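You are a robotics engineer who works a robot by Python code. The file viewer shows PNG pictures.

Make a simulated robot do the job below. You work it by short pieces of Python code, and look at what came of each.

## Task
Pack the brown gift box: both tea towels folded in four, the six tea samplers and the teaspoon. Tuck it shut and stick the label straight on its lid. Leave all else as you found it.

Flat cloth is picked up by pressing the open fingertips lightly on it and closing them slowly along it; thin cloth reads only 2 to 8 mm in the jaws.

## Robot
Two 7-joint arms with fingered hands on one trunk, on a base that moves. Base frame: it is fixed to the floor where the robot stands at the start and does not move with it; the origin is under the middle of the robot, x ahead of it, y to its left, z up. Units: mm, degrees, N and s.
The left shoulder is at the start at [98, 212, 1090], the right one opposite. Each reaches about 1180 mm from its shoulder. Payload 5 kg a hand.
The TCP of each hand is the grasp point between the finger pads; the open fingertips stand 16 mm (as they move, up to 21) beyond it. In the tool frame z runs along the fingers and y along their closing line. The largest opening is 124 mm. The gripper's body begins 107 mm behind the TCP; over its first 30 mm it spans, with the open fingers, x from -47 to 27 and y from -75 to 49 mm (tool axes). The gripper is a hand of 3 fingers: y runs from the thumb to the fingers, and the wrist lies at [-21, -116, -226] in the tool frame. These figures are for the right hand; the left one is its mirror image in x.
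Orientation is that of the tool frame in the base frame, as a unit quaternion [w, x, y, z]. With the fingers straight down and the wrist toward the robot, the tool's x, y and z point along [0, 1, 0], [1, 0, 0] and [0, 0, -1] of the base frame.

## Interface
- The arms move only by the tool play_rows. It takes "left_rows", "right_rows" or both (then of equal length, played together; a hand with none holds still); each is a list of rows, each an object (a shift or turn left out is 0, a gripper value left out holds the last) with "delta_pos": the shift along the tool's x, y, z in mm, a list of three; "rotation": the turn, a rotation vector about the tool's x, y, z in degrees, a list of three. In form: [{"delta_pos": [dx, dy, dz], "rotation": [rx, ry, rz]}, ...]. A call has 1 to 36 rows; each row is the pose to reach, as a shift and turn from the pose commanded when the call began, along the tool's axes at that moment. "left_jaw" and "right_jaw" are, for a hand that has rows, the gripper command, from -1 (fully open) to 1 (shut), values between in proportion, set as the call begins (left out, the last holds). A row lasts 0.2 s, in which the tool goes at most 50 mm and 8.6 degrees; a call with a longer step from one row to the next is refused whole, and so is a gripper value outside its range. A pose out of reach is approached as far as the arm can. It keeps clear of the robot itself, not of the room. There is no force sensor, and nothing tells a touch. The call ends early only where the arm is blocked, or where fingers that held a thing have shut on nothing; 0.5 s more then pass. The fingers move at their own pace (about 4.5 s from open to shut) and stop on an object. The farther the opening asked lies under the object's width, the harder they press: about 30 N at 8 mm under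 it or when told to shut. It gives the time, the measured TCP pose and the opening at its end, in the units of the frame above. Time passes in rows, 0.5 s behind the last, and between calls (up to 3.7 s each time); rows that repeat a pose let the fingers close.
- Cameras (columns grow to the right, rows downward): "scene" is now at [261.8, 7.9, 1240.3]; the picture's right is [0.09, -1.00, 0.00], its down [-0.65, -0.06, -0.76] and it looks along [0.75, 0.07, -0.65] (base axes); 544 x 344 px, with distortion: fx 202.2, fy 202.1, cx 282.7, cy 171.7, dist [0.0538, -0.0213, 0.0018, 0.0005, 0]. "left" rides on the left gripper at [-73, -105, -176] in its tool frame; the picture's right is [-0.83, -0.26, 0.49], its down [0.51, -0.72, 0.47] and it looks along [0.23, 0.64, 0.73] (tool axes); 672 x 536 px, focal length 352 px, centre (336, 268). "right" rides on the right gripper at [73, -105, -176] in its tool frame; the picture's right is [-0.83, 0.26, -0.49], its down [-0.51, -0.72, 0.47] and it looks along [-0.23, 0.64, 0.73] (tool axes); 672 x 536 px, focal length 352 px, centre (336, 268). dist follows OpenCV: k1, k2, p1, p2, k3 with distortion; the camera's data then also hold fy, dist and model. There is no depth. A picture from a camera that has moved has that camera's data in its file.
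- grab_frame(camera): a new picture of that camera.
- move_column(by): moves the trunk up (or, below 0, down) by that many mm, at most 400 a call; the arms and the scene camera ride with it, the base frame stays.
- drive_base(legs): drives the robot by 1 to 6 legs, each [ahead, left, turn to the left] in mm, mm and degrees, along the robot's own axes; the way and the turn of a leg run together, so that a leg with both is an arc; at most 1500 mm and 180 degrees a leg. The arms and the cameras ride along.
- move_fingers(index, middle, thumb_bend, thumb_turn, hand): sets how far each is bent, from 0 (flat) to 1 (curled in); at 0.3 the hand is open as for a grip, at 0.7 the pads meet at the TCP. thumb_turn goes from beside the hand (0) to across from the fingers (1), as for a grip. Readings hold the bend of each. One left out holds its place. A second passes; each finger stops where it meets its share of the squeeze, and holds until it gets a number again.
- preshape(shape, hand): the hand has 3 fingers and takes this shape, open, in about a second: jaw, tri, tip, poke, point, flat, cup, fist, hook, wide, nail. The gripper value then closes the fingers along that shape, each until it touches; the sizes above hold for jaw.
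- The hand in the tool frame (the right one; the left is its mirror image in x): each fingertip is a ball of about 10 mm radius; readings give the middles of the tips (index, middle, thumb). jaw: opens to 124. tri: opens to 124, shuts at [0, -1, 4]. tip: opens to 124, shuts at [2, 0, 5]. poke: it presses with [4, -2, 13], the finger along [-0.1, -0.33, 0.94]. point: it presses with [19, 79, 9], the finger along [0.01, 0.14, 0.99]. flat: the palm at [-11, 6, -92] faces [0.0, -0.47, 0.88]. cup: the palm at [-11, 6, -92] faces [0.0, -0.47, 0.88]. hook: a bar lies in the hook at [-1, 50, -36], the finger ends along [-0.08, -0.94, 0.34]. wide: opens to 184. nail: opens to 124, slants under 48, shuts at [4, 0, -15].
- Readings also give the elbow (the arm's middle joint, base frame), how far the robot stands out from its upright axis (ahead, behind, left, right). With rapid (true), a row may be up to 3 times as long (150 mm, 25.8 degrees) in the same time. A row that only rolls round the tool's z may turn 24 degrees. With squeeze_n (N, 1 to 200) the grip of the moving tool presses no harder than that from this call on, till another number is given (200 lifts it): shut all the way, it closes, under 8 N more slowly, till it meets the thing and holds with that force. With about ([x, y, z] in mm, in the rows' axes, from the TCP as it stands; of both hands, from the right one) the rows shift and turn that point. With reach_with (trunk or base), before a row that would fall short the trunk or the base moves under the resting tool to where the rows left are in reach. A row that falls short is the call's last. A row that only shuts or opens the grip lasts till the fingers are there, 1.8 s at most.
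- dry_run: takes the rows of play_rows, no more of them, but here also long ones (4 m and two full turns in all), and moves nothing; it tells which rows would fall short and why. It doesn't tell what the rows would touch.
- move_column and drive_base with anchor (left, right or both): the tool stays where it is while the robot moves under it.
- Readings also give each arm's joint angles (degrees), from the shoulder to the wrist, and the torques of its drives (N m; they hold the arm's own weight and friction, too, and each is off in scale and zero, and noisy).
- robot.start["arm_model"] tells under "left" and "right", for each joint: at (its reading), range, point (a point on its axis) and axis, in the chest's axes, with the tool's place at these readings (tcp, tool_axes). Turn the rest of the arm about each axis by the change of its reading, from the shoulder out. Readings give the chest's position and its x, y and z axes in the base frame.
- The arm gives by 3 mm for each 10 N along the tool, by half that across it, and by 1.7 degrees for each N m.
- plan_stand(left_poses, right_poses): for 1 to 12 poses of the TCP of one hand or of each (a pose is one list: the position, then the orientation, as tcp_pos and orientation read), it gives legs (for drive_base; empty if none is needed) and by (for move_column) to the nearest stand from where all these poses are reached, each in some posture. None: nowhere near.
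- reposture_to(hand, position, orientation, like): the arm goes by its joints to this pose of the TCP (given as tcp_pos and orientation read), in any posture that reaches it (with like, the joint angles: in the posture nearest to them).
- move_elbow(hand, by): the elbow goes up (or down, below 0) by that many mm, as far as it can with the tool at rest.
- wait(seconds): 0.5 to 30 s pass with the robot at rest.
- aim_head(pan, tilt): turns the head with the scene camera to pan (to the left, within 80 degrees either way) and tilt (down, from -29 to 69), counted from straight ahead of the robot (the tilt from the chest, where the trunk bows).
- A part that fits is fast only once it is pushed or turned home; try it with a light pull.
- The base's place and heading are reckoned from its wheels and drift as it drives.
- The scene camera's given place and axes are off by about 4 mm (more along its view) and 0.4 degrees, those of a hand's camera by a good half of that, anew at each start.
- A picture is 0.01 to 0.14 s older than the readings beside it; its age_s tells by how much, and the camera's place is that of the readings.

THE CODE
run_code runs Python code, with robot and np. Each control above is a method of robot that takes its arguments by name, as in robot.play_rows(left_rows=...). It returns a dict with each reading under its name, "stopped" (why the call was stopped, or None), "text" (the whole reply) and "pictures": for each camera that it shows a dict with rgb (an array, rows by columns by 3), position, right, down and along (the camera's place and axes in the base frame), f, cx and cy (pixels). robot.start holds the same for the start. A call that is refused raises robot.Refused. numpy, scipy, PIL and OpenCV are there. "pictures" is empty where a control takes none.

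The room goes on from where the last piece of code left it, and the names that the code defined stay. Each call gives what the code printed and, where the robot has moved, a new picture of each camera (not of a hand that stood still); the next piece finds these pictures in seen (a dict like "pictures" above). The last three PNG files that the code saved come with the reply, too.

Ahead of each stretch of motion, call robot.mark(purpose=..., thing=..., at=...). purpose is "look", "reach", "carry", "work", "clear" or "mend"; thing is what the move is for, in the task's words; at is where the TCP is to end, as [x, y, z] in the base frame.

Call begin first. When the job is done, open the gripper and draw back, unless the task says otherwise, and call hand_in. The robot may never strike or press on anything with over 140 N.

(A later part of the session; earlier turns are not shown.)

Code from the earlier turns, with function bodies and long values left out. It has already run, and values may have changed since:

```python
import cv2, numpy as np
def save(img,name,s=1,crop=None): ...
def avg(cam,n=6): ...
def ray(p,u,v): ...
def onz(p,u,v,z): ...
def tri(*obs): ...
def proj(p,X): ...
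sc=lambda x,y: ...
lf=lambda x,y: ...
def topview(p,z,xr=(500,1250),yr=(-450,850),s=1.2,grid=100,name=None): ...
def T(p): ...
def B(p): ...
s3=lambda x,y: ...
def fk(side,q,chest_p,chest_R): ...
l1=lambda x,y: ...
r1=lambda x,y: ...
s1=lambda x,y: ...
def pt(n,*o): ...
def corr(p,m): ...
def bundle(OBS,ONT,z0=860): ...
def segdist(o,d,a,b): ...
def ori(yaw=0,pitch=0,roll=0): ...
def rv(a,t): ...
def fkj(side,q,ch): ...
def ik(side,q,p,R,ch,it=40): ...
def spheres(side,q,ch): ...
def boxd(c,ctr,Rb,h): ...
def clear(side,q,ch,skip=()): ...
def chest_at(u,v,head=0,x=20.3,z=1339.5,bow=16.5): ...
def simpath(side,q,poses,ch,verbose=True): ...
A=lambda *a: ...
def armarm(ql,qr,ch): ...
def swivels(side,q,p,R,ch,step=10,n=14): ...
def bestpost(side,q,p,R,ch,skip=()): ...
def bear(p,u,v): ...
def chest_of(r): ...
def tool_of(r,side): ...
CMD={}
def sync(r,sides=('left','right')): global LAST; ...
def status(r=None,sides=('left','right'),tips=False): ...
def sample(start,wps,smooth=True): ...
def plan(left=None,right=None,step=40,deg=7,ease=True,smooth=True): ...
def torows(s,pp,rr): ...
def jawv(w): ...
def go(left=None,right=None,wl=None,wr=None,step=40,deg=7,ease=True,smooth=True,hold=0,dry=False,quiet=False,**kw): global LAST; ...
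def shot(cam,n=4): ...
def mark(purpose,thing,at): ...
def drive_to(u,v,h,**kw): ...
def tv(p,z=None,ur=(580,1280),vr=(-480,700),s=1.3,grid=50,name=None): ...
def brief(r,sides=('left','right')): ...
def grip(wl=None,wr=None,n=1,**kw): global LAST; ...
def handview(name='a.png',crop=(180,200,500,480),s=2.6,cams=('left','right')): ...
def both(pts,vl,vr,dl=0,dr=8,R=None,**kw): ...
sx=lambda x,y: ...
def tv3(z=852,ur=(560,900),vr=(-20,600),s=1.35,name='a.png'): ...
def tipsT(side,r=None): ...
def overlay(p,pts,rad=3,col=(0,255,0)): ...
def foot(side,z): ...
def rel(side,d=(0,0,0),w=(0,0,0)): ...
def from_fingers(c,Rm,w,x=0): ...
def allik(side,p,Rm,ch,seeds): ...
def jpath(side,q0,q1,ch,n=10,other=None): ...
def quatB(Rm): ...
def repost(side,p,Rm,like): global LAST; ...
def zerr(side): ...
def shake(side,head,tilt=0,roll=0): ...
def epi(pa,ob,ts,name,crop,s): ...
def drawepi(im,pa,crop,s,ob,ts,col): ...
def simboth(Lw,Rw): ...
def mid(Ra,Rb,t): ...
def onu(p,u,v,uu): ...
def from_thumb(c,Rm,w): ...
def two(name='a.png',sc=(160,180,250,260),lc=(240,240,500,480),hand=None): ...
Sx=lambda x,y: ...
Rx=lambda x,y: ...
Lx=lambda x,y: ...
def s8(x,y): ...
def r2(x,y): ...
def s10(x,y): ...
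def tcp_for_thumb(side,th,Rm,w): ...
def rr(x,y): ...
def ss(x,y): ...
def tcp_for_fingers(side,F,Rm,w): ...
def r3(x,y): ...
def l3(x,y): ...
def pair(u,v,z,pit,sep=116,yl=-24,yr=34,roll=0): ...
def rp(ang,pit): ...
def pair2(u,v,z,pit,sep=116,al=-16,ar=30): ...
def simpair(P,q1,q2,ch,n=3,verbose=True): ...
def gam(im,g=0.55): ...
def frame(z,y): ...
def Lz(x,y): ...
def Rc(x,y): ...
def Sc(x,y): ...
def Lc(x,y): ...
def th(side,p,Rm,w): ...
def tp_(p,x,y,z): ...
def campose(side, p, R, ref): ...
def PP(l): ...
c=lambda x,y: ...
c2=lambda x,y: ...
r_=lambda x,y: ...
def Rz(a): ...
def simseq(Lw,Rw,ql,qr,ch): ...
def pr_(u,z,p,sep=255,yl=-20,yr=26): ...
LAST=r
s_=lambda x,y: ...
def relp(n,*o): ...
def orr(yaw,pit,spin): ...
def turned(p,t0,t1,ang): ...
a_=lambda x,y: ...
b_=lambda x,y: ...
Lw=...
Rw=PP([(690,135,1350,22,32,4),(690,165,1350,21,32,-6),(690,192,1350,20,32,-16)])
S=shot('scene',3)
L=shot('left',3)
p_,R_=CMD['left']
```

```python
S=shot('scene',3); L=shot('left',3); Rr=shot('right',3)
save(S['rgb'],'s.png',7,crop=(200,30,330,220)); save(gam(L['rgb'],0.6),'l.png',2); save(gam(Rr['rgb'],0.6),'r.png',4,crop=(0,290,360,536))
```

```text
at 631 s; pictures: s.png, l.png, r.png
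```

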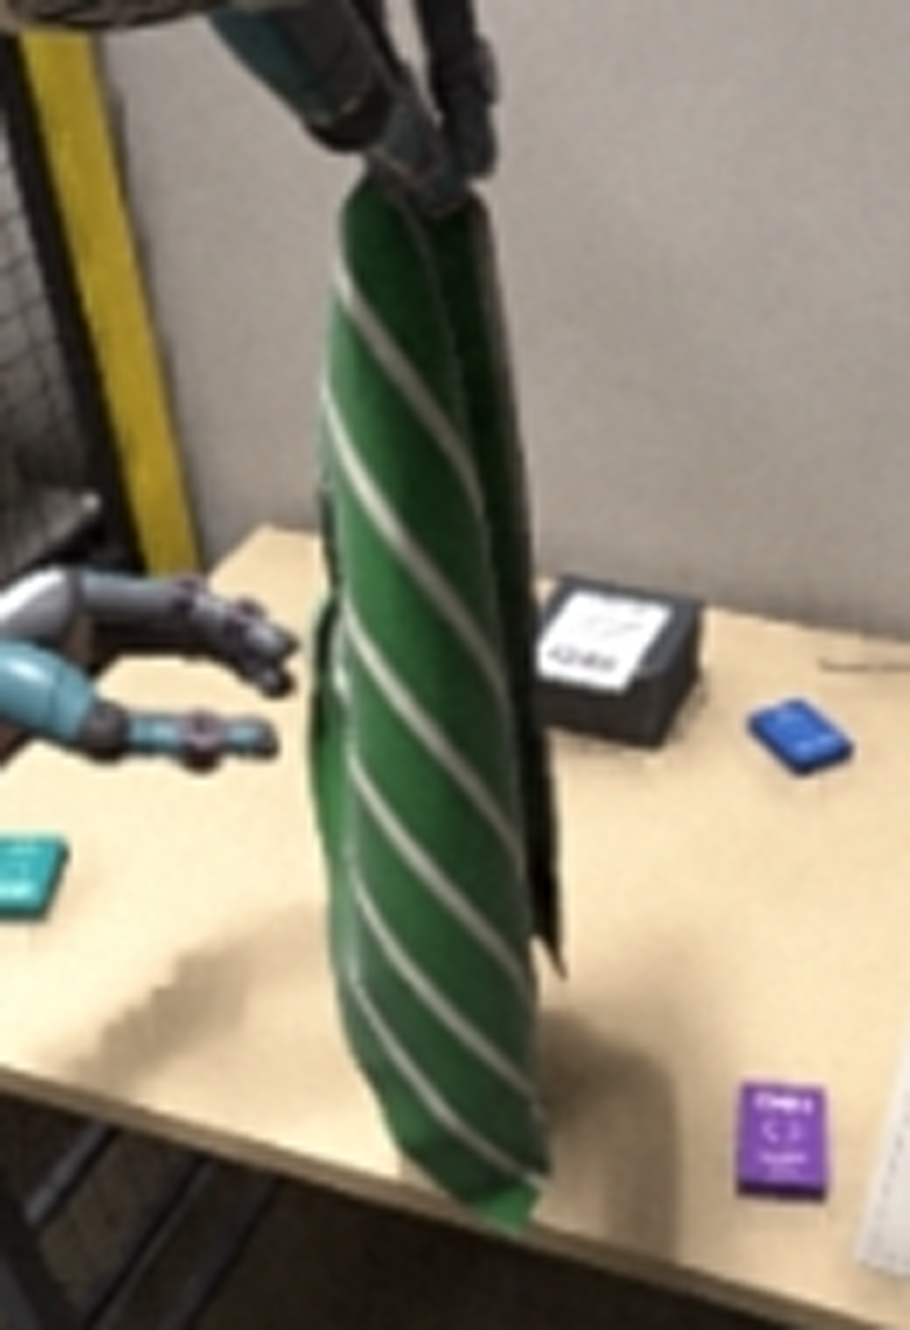

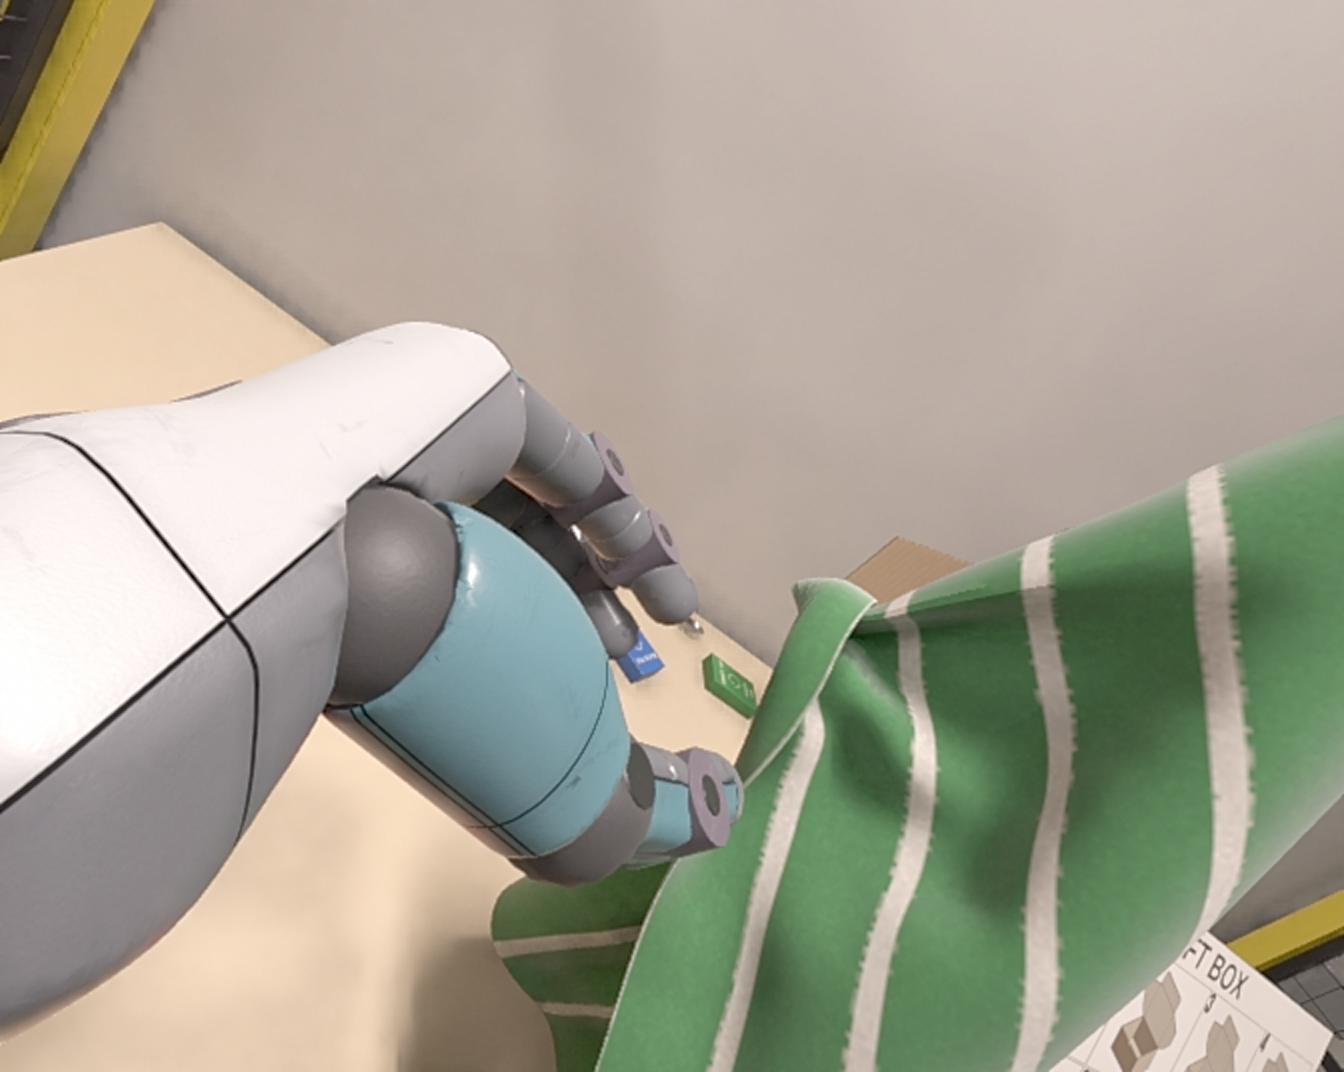

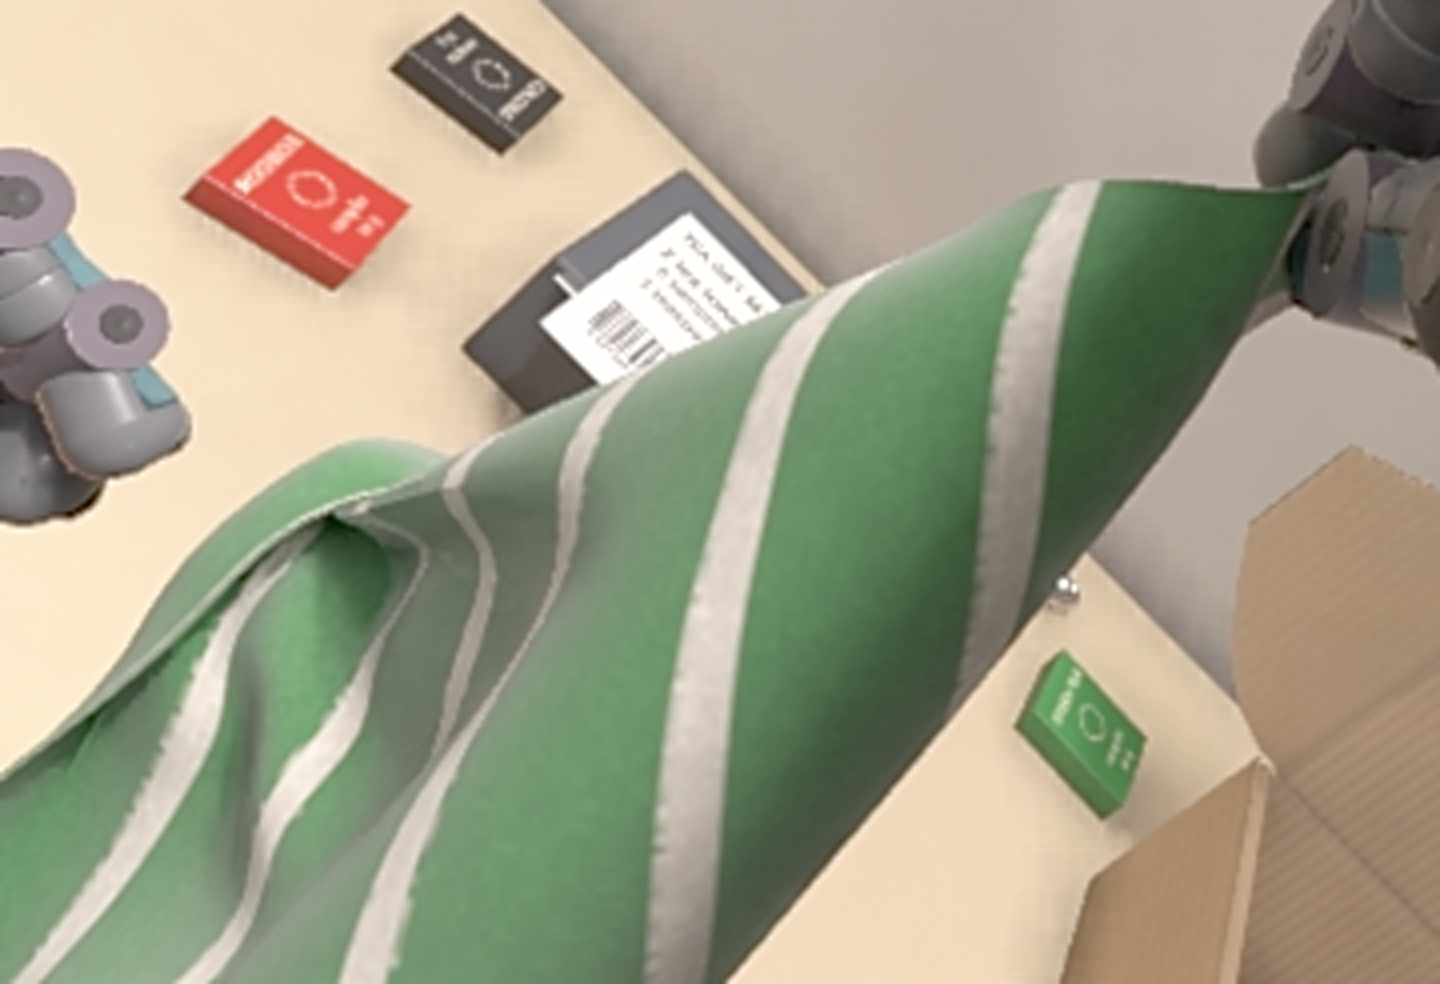

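```python
r_=lambda x,y:(x/4,290+y/4); s_=lambda x,y:(200+x/7,30+y/7)
pt('cap top',(L,876/2,601/2),(Rr,*r_(368,497)))
pt('stripe7 meets edge',(L,812/2,703/2),(Rr,*r_(255,572)))
pt('ridge s4',(L,900/2,612/2),(Rr,*r_(452,488)))
pt('ridge s3',(L,1038/2,588/2),(Rr,*r_(572,470)))
pt('cap left',(L,795/2,585/2),(Rr,*r_(340,445)),(S,*s_(322,615)))
pt('edge low',(L,745/2,785/2),(Rr,*r_(100,710)))
print(tipsT('left'))
save(gam(L['rgb'],0.55),'l.png',8,crop=(330,255,490,415))
```

```text
cap top [ 705.6  263.9 1159. ] [1.5, 1.5]
stripe7 meets edge [ 695.2  264.7 1129.5] [9.4, 9.4]
ridge s4 [ 711.5  252.8 1162.6] [5.0, 5.0]
ridge s3 [ 698.   239.9 1198.9] [4.9, 4.9]
cap left [ 721.5  277.1 1139.4] [1.6, 4.8, 5.0]
edge low [ 682.5  265.8 1098.7] [8.8, 8.8]
[[ 717.7  304.2 1109.9]
 [ 717.1  309.3 1086. ]
 [ 658.5  286.2 1097.5]]
at 631 s; pictures: l.png
```

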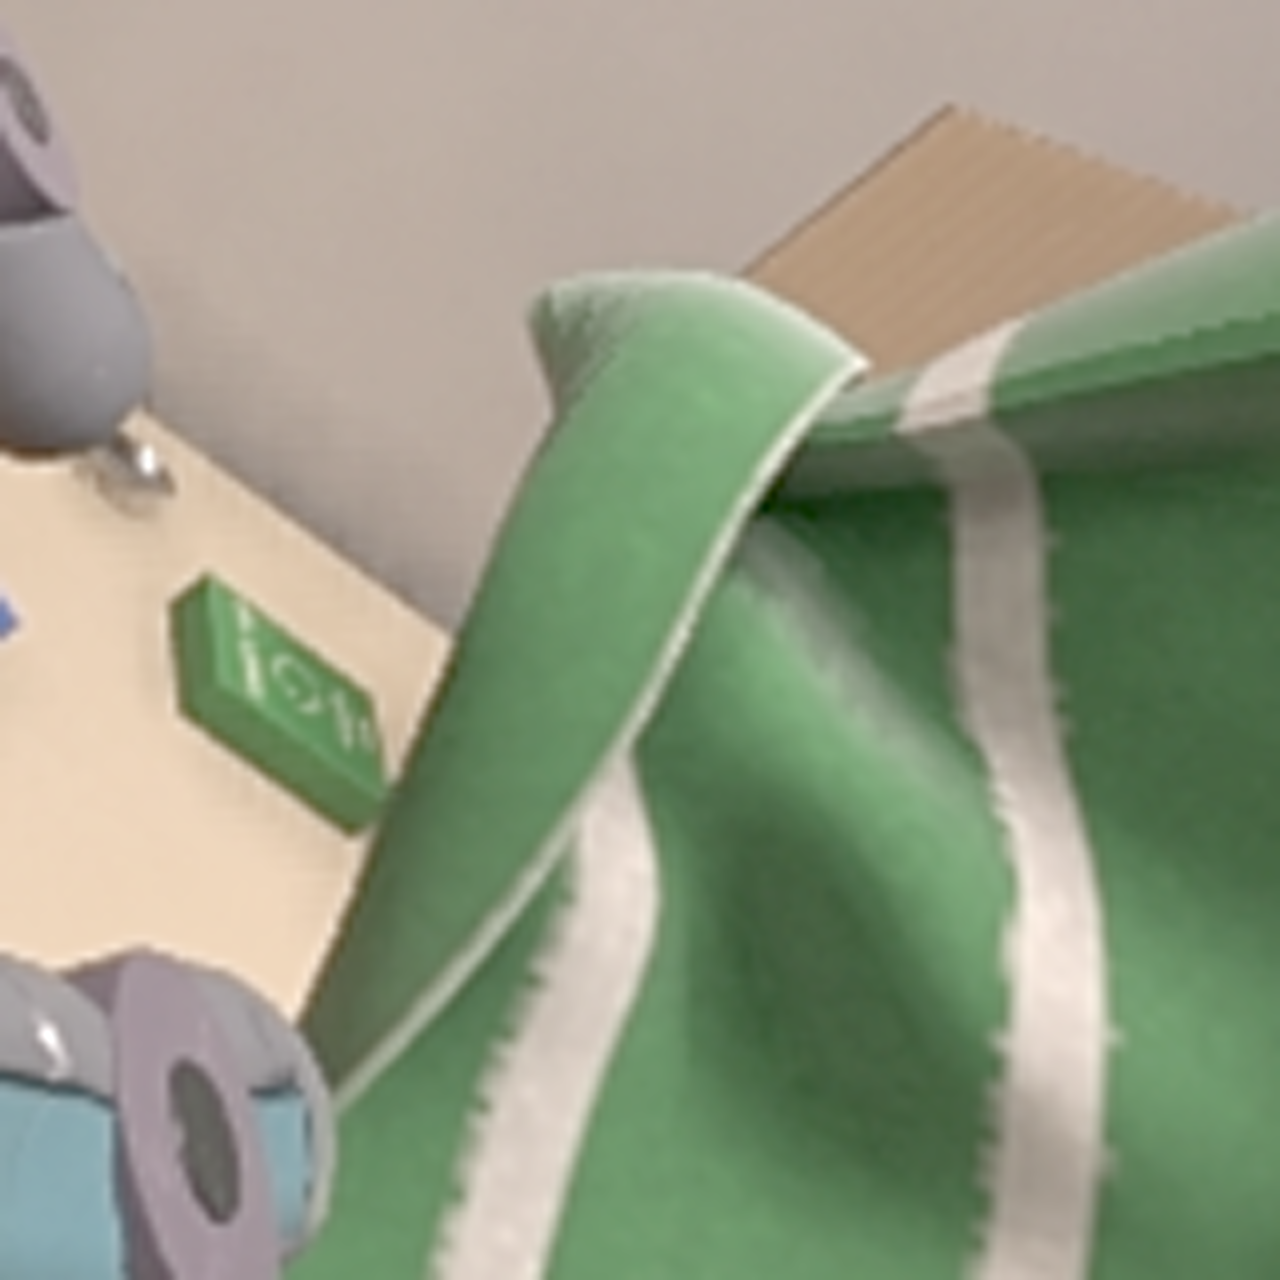

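```python
ch=chest_of(LAST); qL=np.array(LAST['left_joint angles']); qR=np.array(LAST['right_joint angles'])
Ls=shake('left',-76,12,0)
Lw=[(np.array([700,300,1170.]),Ls),(np.array([704,272,1200.]),Ls),(np.array([704,236,1198.]),Ls)]
simseq(Lw,[CMD['right']]*3,qL,qR,ch)
go(left=Lw,wl=34,step=20,deg=4)
L=shot('left',2); print(tipsT('left'))
save(gam(L['rgb'],0.55),'l.png',4,crop=(250,200,560,480))
```

```text
[ 700.  300. 1170.] e 0 [ 44  60 -24 102 116 -32  32] ('fence', (79, 'elbow')) | [ 690.  192. 1350.] e 0 [ 139   11 -105  108   48  -86   91] ('sign', (379, 'thumb')) (190, 'cam', 'cam')
[ 704.  272. 1200.] e 0 [ 49  61 -29 105 111 -30  40] ('fence', (74, 'elbow')) | [ 690.  192. 1350.] e 0 [ 139   11 -105  108   48  -86   91] ('sign', (379, 'thumb')) (153, 'cam', 'cam')
[ 704.  236. 1198.] e 0 [ 51  61 -33 108 105 -26  47] ('fence', (75, 'elbow')) | [ 690.  192. 1350.] e 0 [ 139   11 -105  108   48  -86   91] ('sign', (379, 'thumb')) (129, 'cam', 'cam')
t 633.3 stopped None base [33.2, -71.4, 20.5] chest [  38.4  -75.9 1340.2]
left tcp [ 702.8  236.6 1199.3] err [-1.2  0.6  1.3] [-0.1 -0.1  0.2] w 33.4 elb [ 122.2  565.  1144.2] q [ 51.  61. -32. 108. 104. -26.  48.] {'fence': (75, 'elbow'), 'sign': (359, 'knuckle'), 'disp': (392, 'knuckle')}
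[[ 729.5  236.2 1206.9]
 [ 729.2  242.3 1183. ]
 [ 676.8  226.9 1198.6]]
at 634 s; pictures: scene, left, l.png
```

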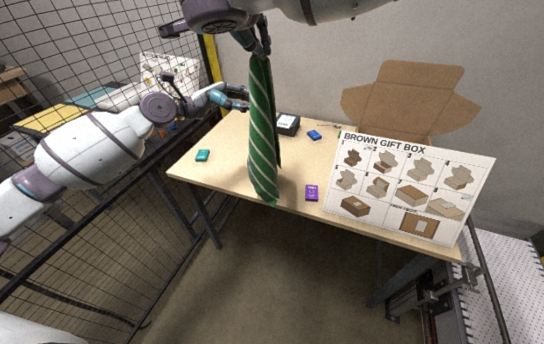

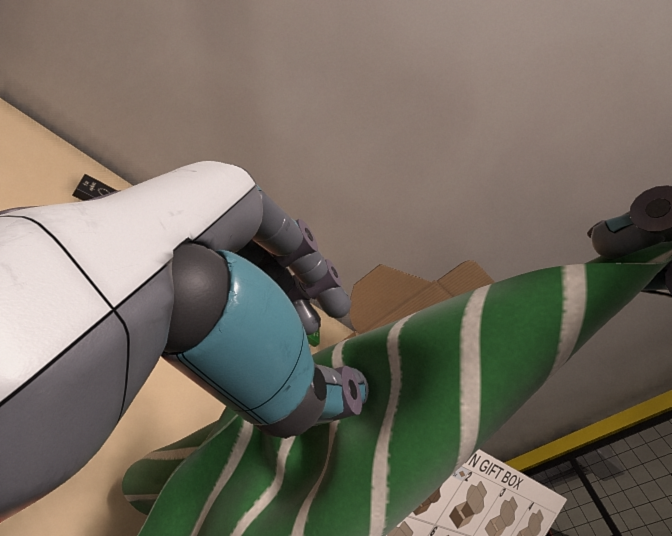

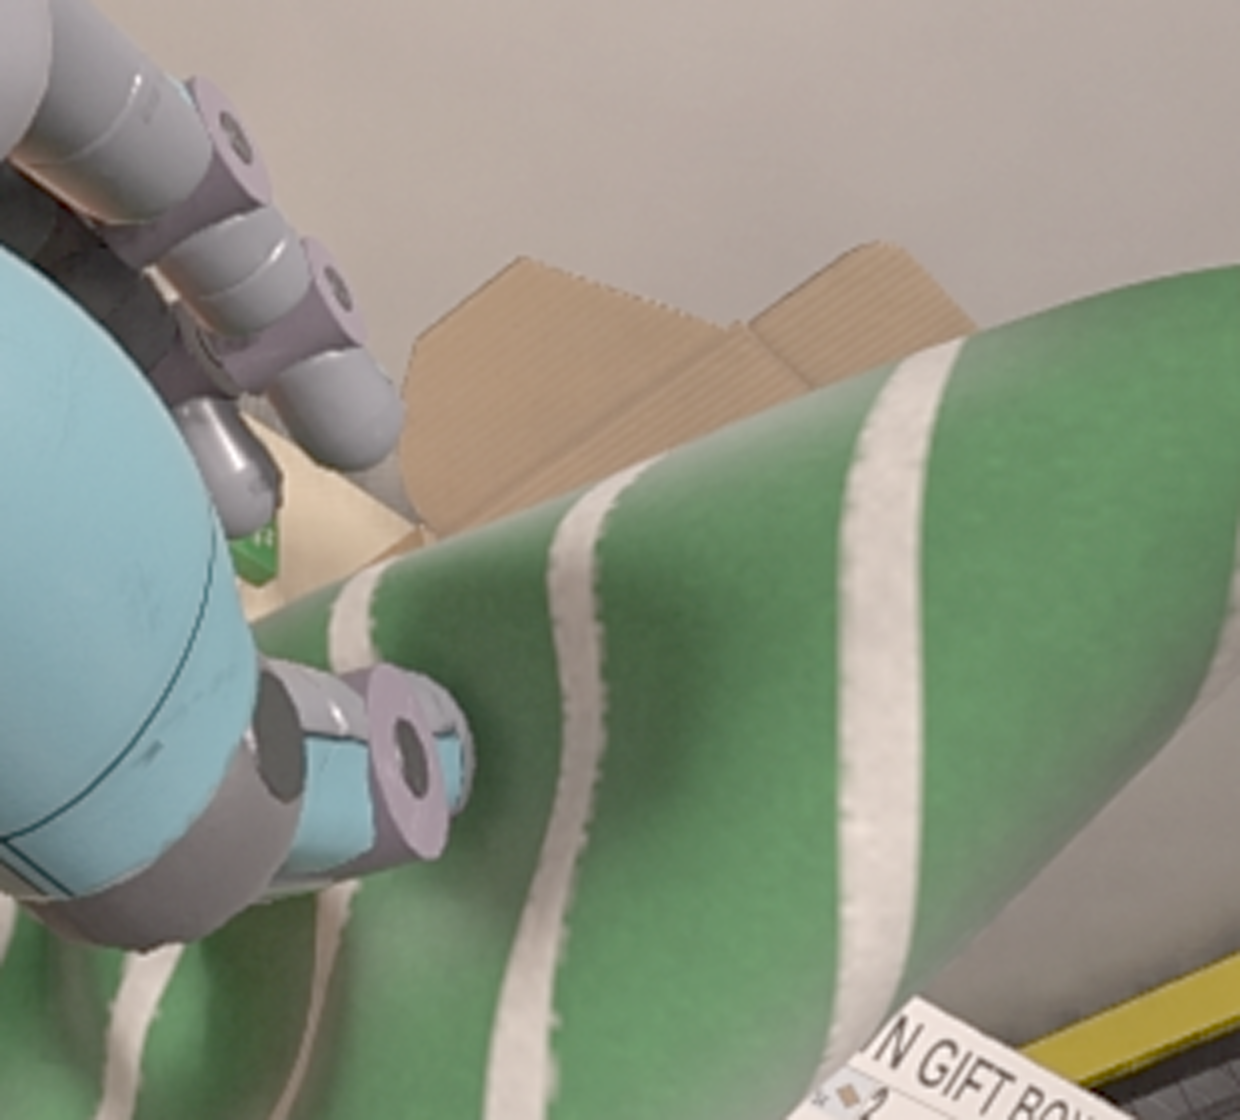

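```python
go(left=[(np.array([705,239,1170.]),Ls),(np.array([705,244,1130.]),Ls),(np.array([703,246,1085.]),Ls)],wl=16,step=12)
L=shot('left',2); Rr=shot('right',2); print(tipsT('left'))
save(gam(L['rgb'],0.55),'l.png',4,crop=(250,200,560,480)); save(gam(Rr['rgb'],0.6),'r.png',4,crop=(0,290,360,536))
```

```text
!!! t: 636.3
left_tcp_pos: [640.9, 381.0, 1119.3]
left_orientation: [0.535, 0.414, 0.656, -0.336]
left_gripper_width: 15.0
left_shape: jaw
left_bend: [0.65, 0.65, 0.65, 1.0]
left_fingertips: [[-9.2, 17.1, 4.9], [16.1, 17.1, 5.6], [-0.4, -19.0, 4.2]]
left_joint angles: [42.4, 56.5, -28.9, 103.9, 110.4, -26.4, 33.5]
left_joint torques: [25.2, 24.11, 16.14, 8.33, 0.15, 0.84, -0.19]
left_elbow: [-0.9, 554.9, 1099.0]
right_tcp_pos: [637.0, 325.1, 1350.1]
right_orientation: [0.249, 0.499, 0.812, 0.173]
right_gripper_width: 0.0
right_shape: jaw
right_bend: [0.7, 0.72, 0.71, 1.0]
right_fingertips: [[7.5, 
t 636.3 stopped stopped in row 8 (left hand): the held thing left the tool; the commanded pose is now the measured one base [33.2, -71.4, 20.5] chest [  38.2  -75.8 1340.9]
left tcp [ 704.   245.6 1119.3] err [ 1.  -0.4 34.3] [-0.3 -0.2  0.1] w 15.0 elb [ 109.7  543.9 1099. ] q [ 42.  56. -29. 104. 110. -26.  34.] {'fence': (95, 'elbow'), 'disp': (343, 'knuckle'), 'sign': (356, 'knuckle')}
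Traceback (most recent call last):
  File "code294", line 1, in <module>
    go(left=[(np.array([705,239,1170.]),Ls),(np.array([705,244,1130.]),Ls),(np.array([703,246,1085.]),Ls)],wl=16,step=12)
    ~~^^^^^^^^^^^^^^^^^^^^^^^^^^^^^^^^^^^^^^^^^^^^^^^^^^^^^^^^^^^^^^^^^^^^^^^^^^^^^^^^^^^^^^^^^^^^^^^^^^^^^^^^^^^^^^^^^^^
  File "code17", line 56, in go
    print('!!!',r['text'][:600]); status(r,list(out)); sync(r,list(out)); raise RuntimeError('move ended early')
                                                                          ^^^^^^^^^^^^^^^^^^^^^^^^^^^^^^^^^^^^^^
RuntimeError: move ended early
at 636 s; pictures: scene, left
```

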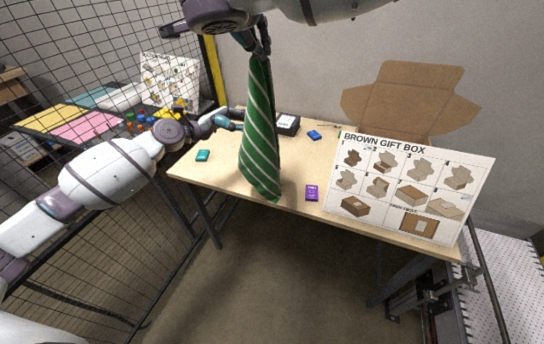

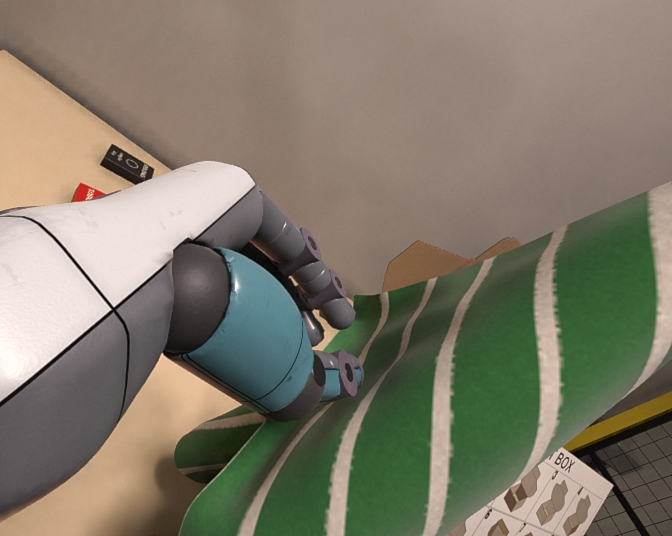

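```python
L=shot('left',3); Rr=shot('right',3); S=shot('scene',3); print(tipsT('left'))
save(gam(L['rgb'],0.55),'l.png',3,crop=(160,170,672,536)); save(gam(Rr['rgb'],0.6),'r.png',4,crop=(0,290,360,536)); save(S['rgb'],'s.png',7,crop=(200,30,330,220))
```

```text
[[ 722.2  243.3 1127.4]
 [ 721.2  247.6 1102.4]
 [ 686.6  236.9 1118.8]]
at 638 s; pictures: l.png, r.png, s.png
```

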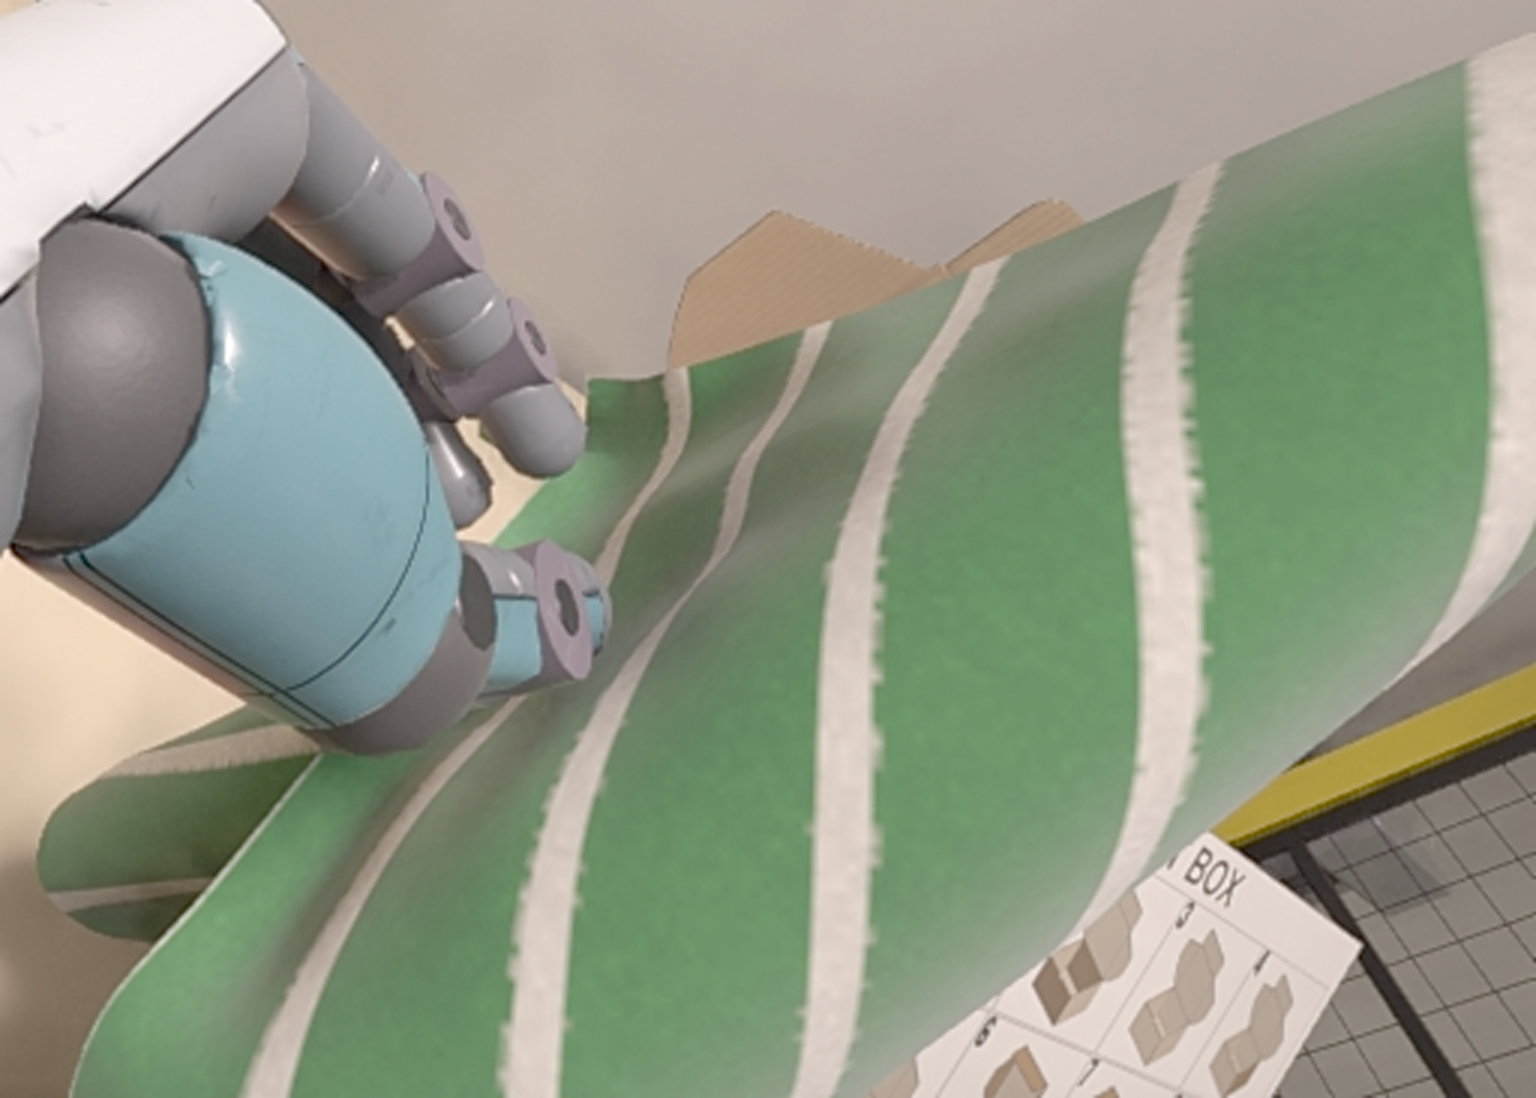

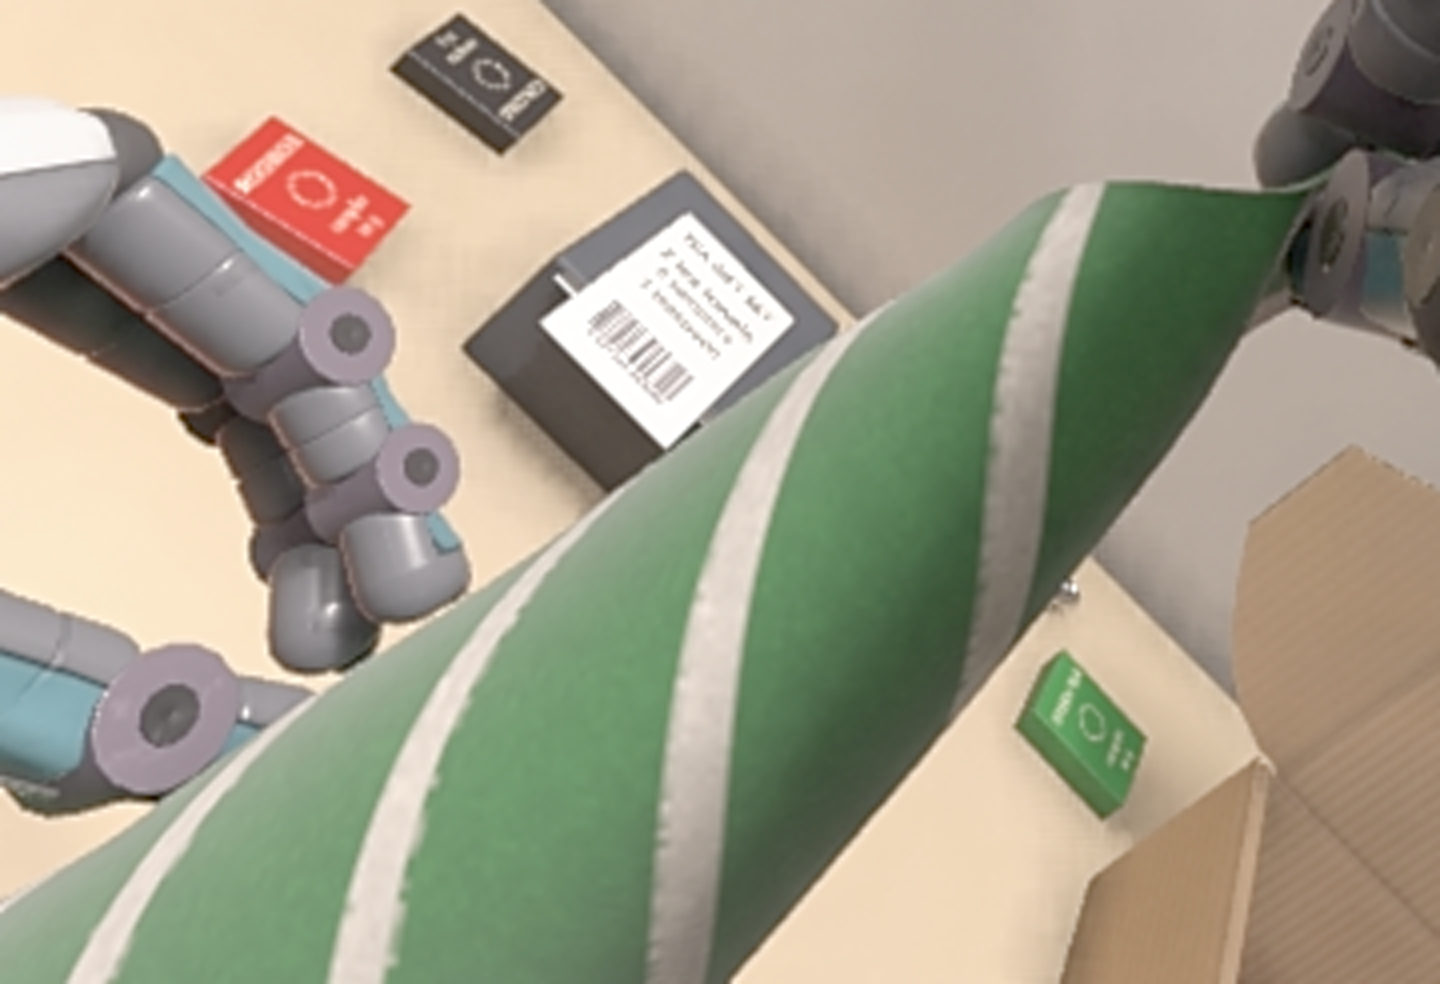

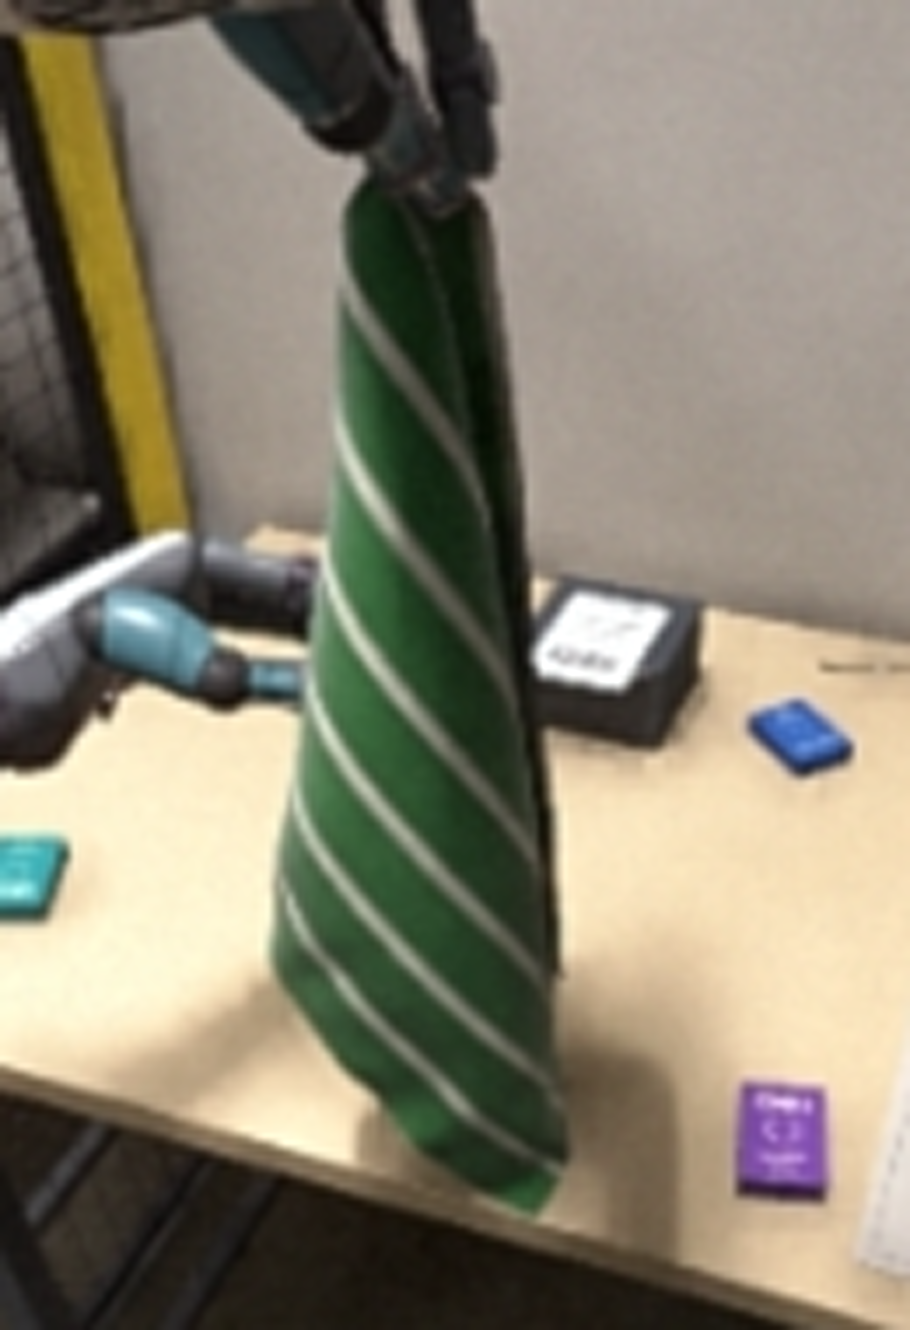

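```python
l_=lambda x,y:(160+x/3,170+y/3)
tR=tool_of(LAST,'right')[0]
def ondist(p,x,y,c,D):
    o,d=ray(p,x,y); o=T(o); d=T(d); d=d/np.linalg.norm(d); b=(o-c)@d; disc=b*b-((o-c)@(o-c)-D*D)
    if disc<0: return ('miss',round(np.sqrt((o-c)@(o-c)-b*b)))
    return [np.round(o+d*(-b+s*np.sqrt(disc))) for s in (-1,1)]
for n,(x,y,D) in dict(B=(588,378,285),s7=(677,370,251),s6=(820,324,212),s5=(990,261,173),s4=(1205,170,134)).items():
    print(n,ondist(L,*l_(x,y),tR,D),ondist(L,*l_(x,y),tR,D+8))
print(T(np.array(L['position'])))
```

```text
B [array([ 528.,  402., 1246.]), array([ 817.,  176., 1096.])] [array([ 519.,  409., 1250.]), array([ 825.,  170., 1091.])]
s7 [array([ 566.,  372., 1226.]), array([ 799.,  172., 1125.])] [array([ 558.,  380., 1230.]), array([ 807.,  165., 1121.])]
s6 [array([ 608.,  333., 1215.]), array([ 791.,  161., 1167.])] [array([ 598.,  342., 1217.]), array([ 800.,  152., 1165.])]
s5 [array([ 641.,  297., 1221.]), array([ 785.,  149., 1213.])] [array([ 632.,  306., 1222.]), array([ 794.,  140., 1212.])]
s4 [array([ 661.,  268., 1244.]), array([ 779.,  139., 1266.])] [array([ 653.,  277., 1242.]), array([ 787.,  130., 1268.])]
[ 566.9  371.7 1225.7]
at 638 s; pictures: none, as the robot has not moved
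```

```python
from scipy.optimize import least_squares
obs=[(588,378,0),(677,370,35),(820,324,74.4),(990,261,113.8),(1205,170,153.2),(1500,48,192.6)]
def fit(obs):
    def res(x):
        d=np.array([np.sin(x[3]),np.sin(x[4]),0]); d[2]=np.sqrt(1-d@d)
        Pw=np.array([x[:3]+d*s for _,_,s in obs]); return (proj(L,B(Pw))-np.array([l_(a,b) for a,b,_ in obs])).ravel()
    o=least_squares(res,[720,210,1070,0,0]); d=np.array([np.sin(o.x[3]),np.sin(o.x[4]),0]); d[2]=np.sqrt(1-d@d)
    print(np.round(o.x[:3]),np.round(d,2),np.round(o.fun,1),[np.round(o.x[:3]+d*s) for s in (35,114,193,270)])
fit(obs); fit(obs[1:]); fit(obs[:4])
```

```text
[ 772.  205. 1114.] [-0.4  0.1  0.9] [ 0.2  6.8  2.4 -2.4 -1.3 -3.5 -2.1 -3.4 -0.6 -0.4  1.4  2.8] [array([ 758.,  208., 1145.]), array([ 725.,  214., 1217.]), array([ 692.,  219., 1289.]), array([ 660.,  225., 1358.])]
[ 767.  207. 1111.] [-0.4  0.1  0.9] [ 1.4  2.  -1.1 -0.6 -1.  -2.   0.5 -0.6  0.2  1.2] [array([ 754.,  208., 1144.]), array([ 725.,  212., 1217.]), array([ 696.,  216., 1290.]), array([ 667.,  220., 1362.])]
[ 763.  216. 1121.] [-0.5  0.1  0.8] [-0.   3.3  1.2 -3.4 -2.  -1.5  0.9  1.6] [array([ 745.,  220., 1151.]), array([ 705.,  230., 1218.]), array([ 664.,  240., 1285.]), array([ 624.,  249., 1350.])]
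at 638 s; pictures: none, as the robot has not moved
```

```python
ch=chest_of(LAST); qL=np.array(LAST['left_joint angles']); qR=np.array(LAST['right_joint angles'])
Lw=[(np.array([706,320,1135.]),shake('left',-78,12,0)),(np.array([712,365,1170.]),shake('left',-82,12,0))]
Rw=PP([(690,188,1385,36,32,-16),(690,180,1400,85,32,-16)])
simseq(Lw,Rw,qL,qR,ch)
```

```text
[ 706.  320. 1135.] e 0 [ 42  56 -22  96 120 -38  23] ('fence', (94, 'elbow')) | [ 690.  188. 1385.] e 0 [ 139   19 -103  112   46  -70   81] ('sign', (387, 'thumb')) (301, 'cam', 'knuckle')
[ 712.  365. 1170.] e 0 [ 47  56 -20  88 124 -49  20] ('fence', (77, 'fore')) | [ 690.  180. 1400.] e 0 [ 135   34 -103  104   98  -18    2] ('sign', (351, 'thumb')) (352, 'thumb', 'knuckle')
at 638 s; pictures: none, as the robot has not moved
```

```python
go(left=Lw,right=Rw,wl=42,step=20,deg=5)
```

```text
t 642.1 stopped None base [33.2, -71.4, 20.5] chest [  38.3  -76.3 1340.9]
left tcp [ 712.3  364.1 1169.8] err [ 0.3 -0.9 -0.2] [ 0.2 -0.  -0.1] w 40.6 elb [ 132.4  545.5 1111. ] q [ 47.  55. -20.  88. 124. -49.  20.] {'fence': (77, 'fore'), 'disp': (387, 'knuckle'), 'sign': (475, 'knuckle')}
right tcp [ 689.6  178.4 1399.4] err [-0.4 -1.6 -0.6] [-0.1 -0.1  0.1] w 0.0 elb [ 484.9 -450.9 1551.1] q [ 139.   33. -108.  104.  102.  -15.    0.] {'sign': (351, 'thumb'), 'lid': (468, 'wrist'), 'flaps': (478, 'thumb')}
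at 642 s; pictures: scene, right, left
```

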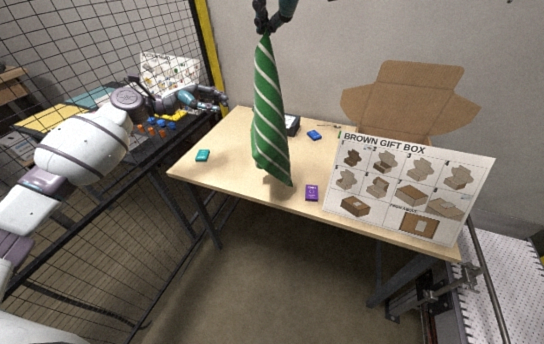

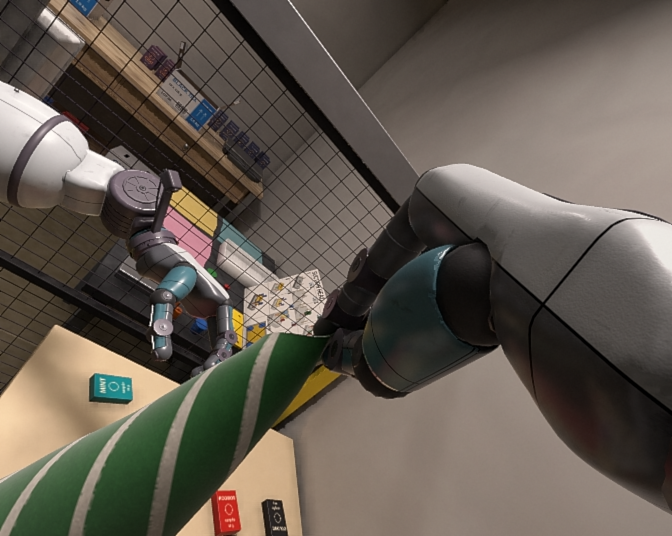

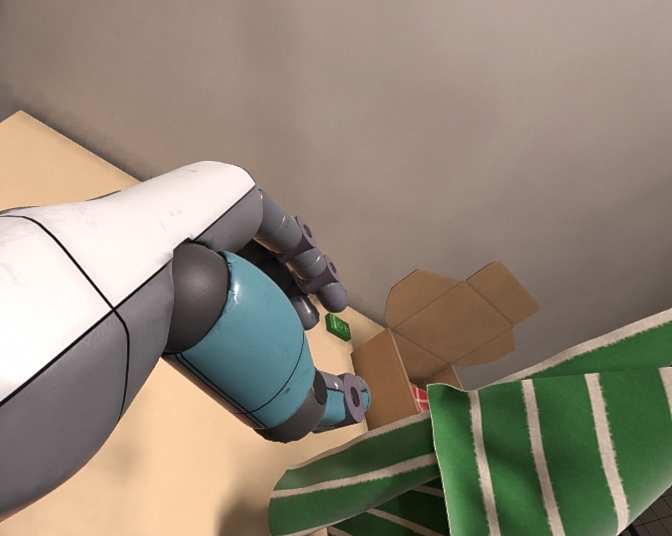

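```python
L=shot('left',3); Rr=shot('right',3); S=shot('scene',3); print(tipsT('left'))
save(gam(L['rgb'],0.55),'l.png',3,crop=(160,170,672,536)); save(gam(Rr['rgb'],0.6),'r.png',2); save(S['rgb'],'s.png',7,crop=(200,10,330,200))
```

```text
[[ 742.8  361.  1177.9]
 [ 743.7  367.2 1153.1]
 [ 681.   356.9 1169.8]]
at 645 s; pictures: l.png, r.png, s.png
```

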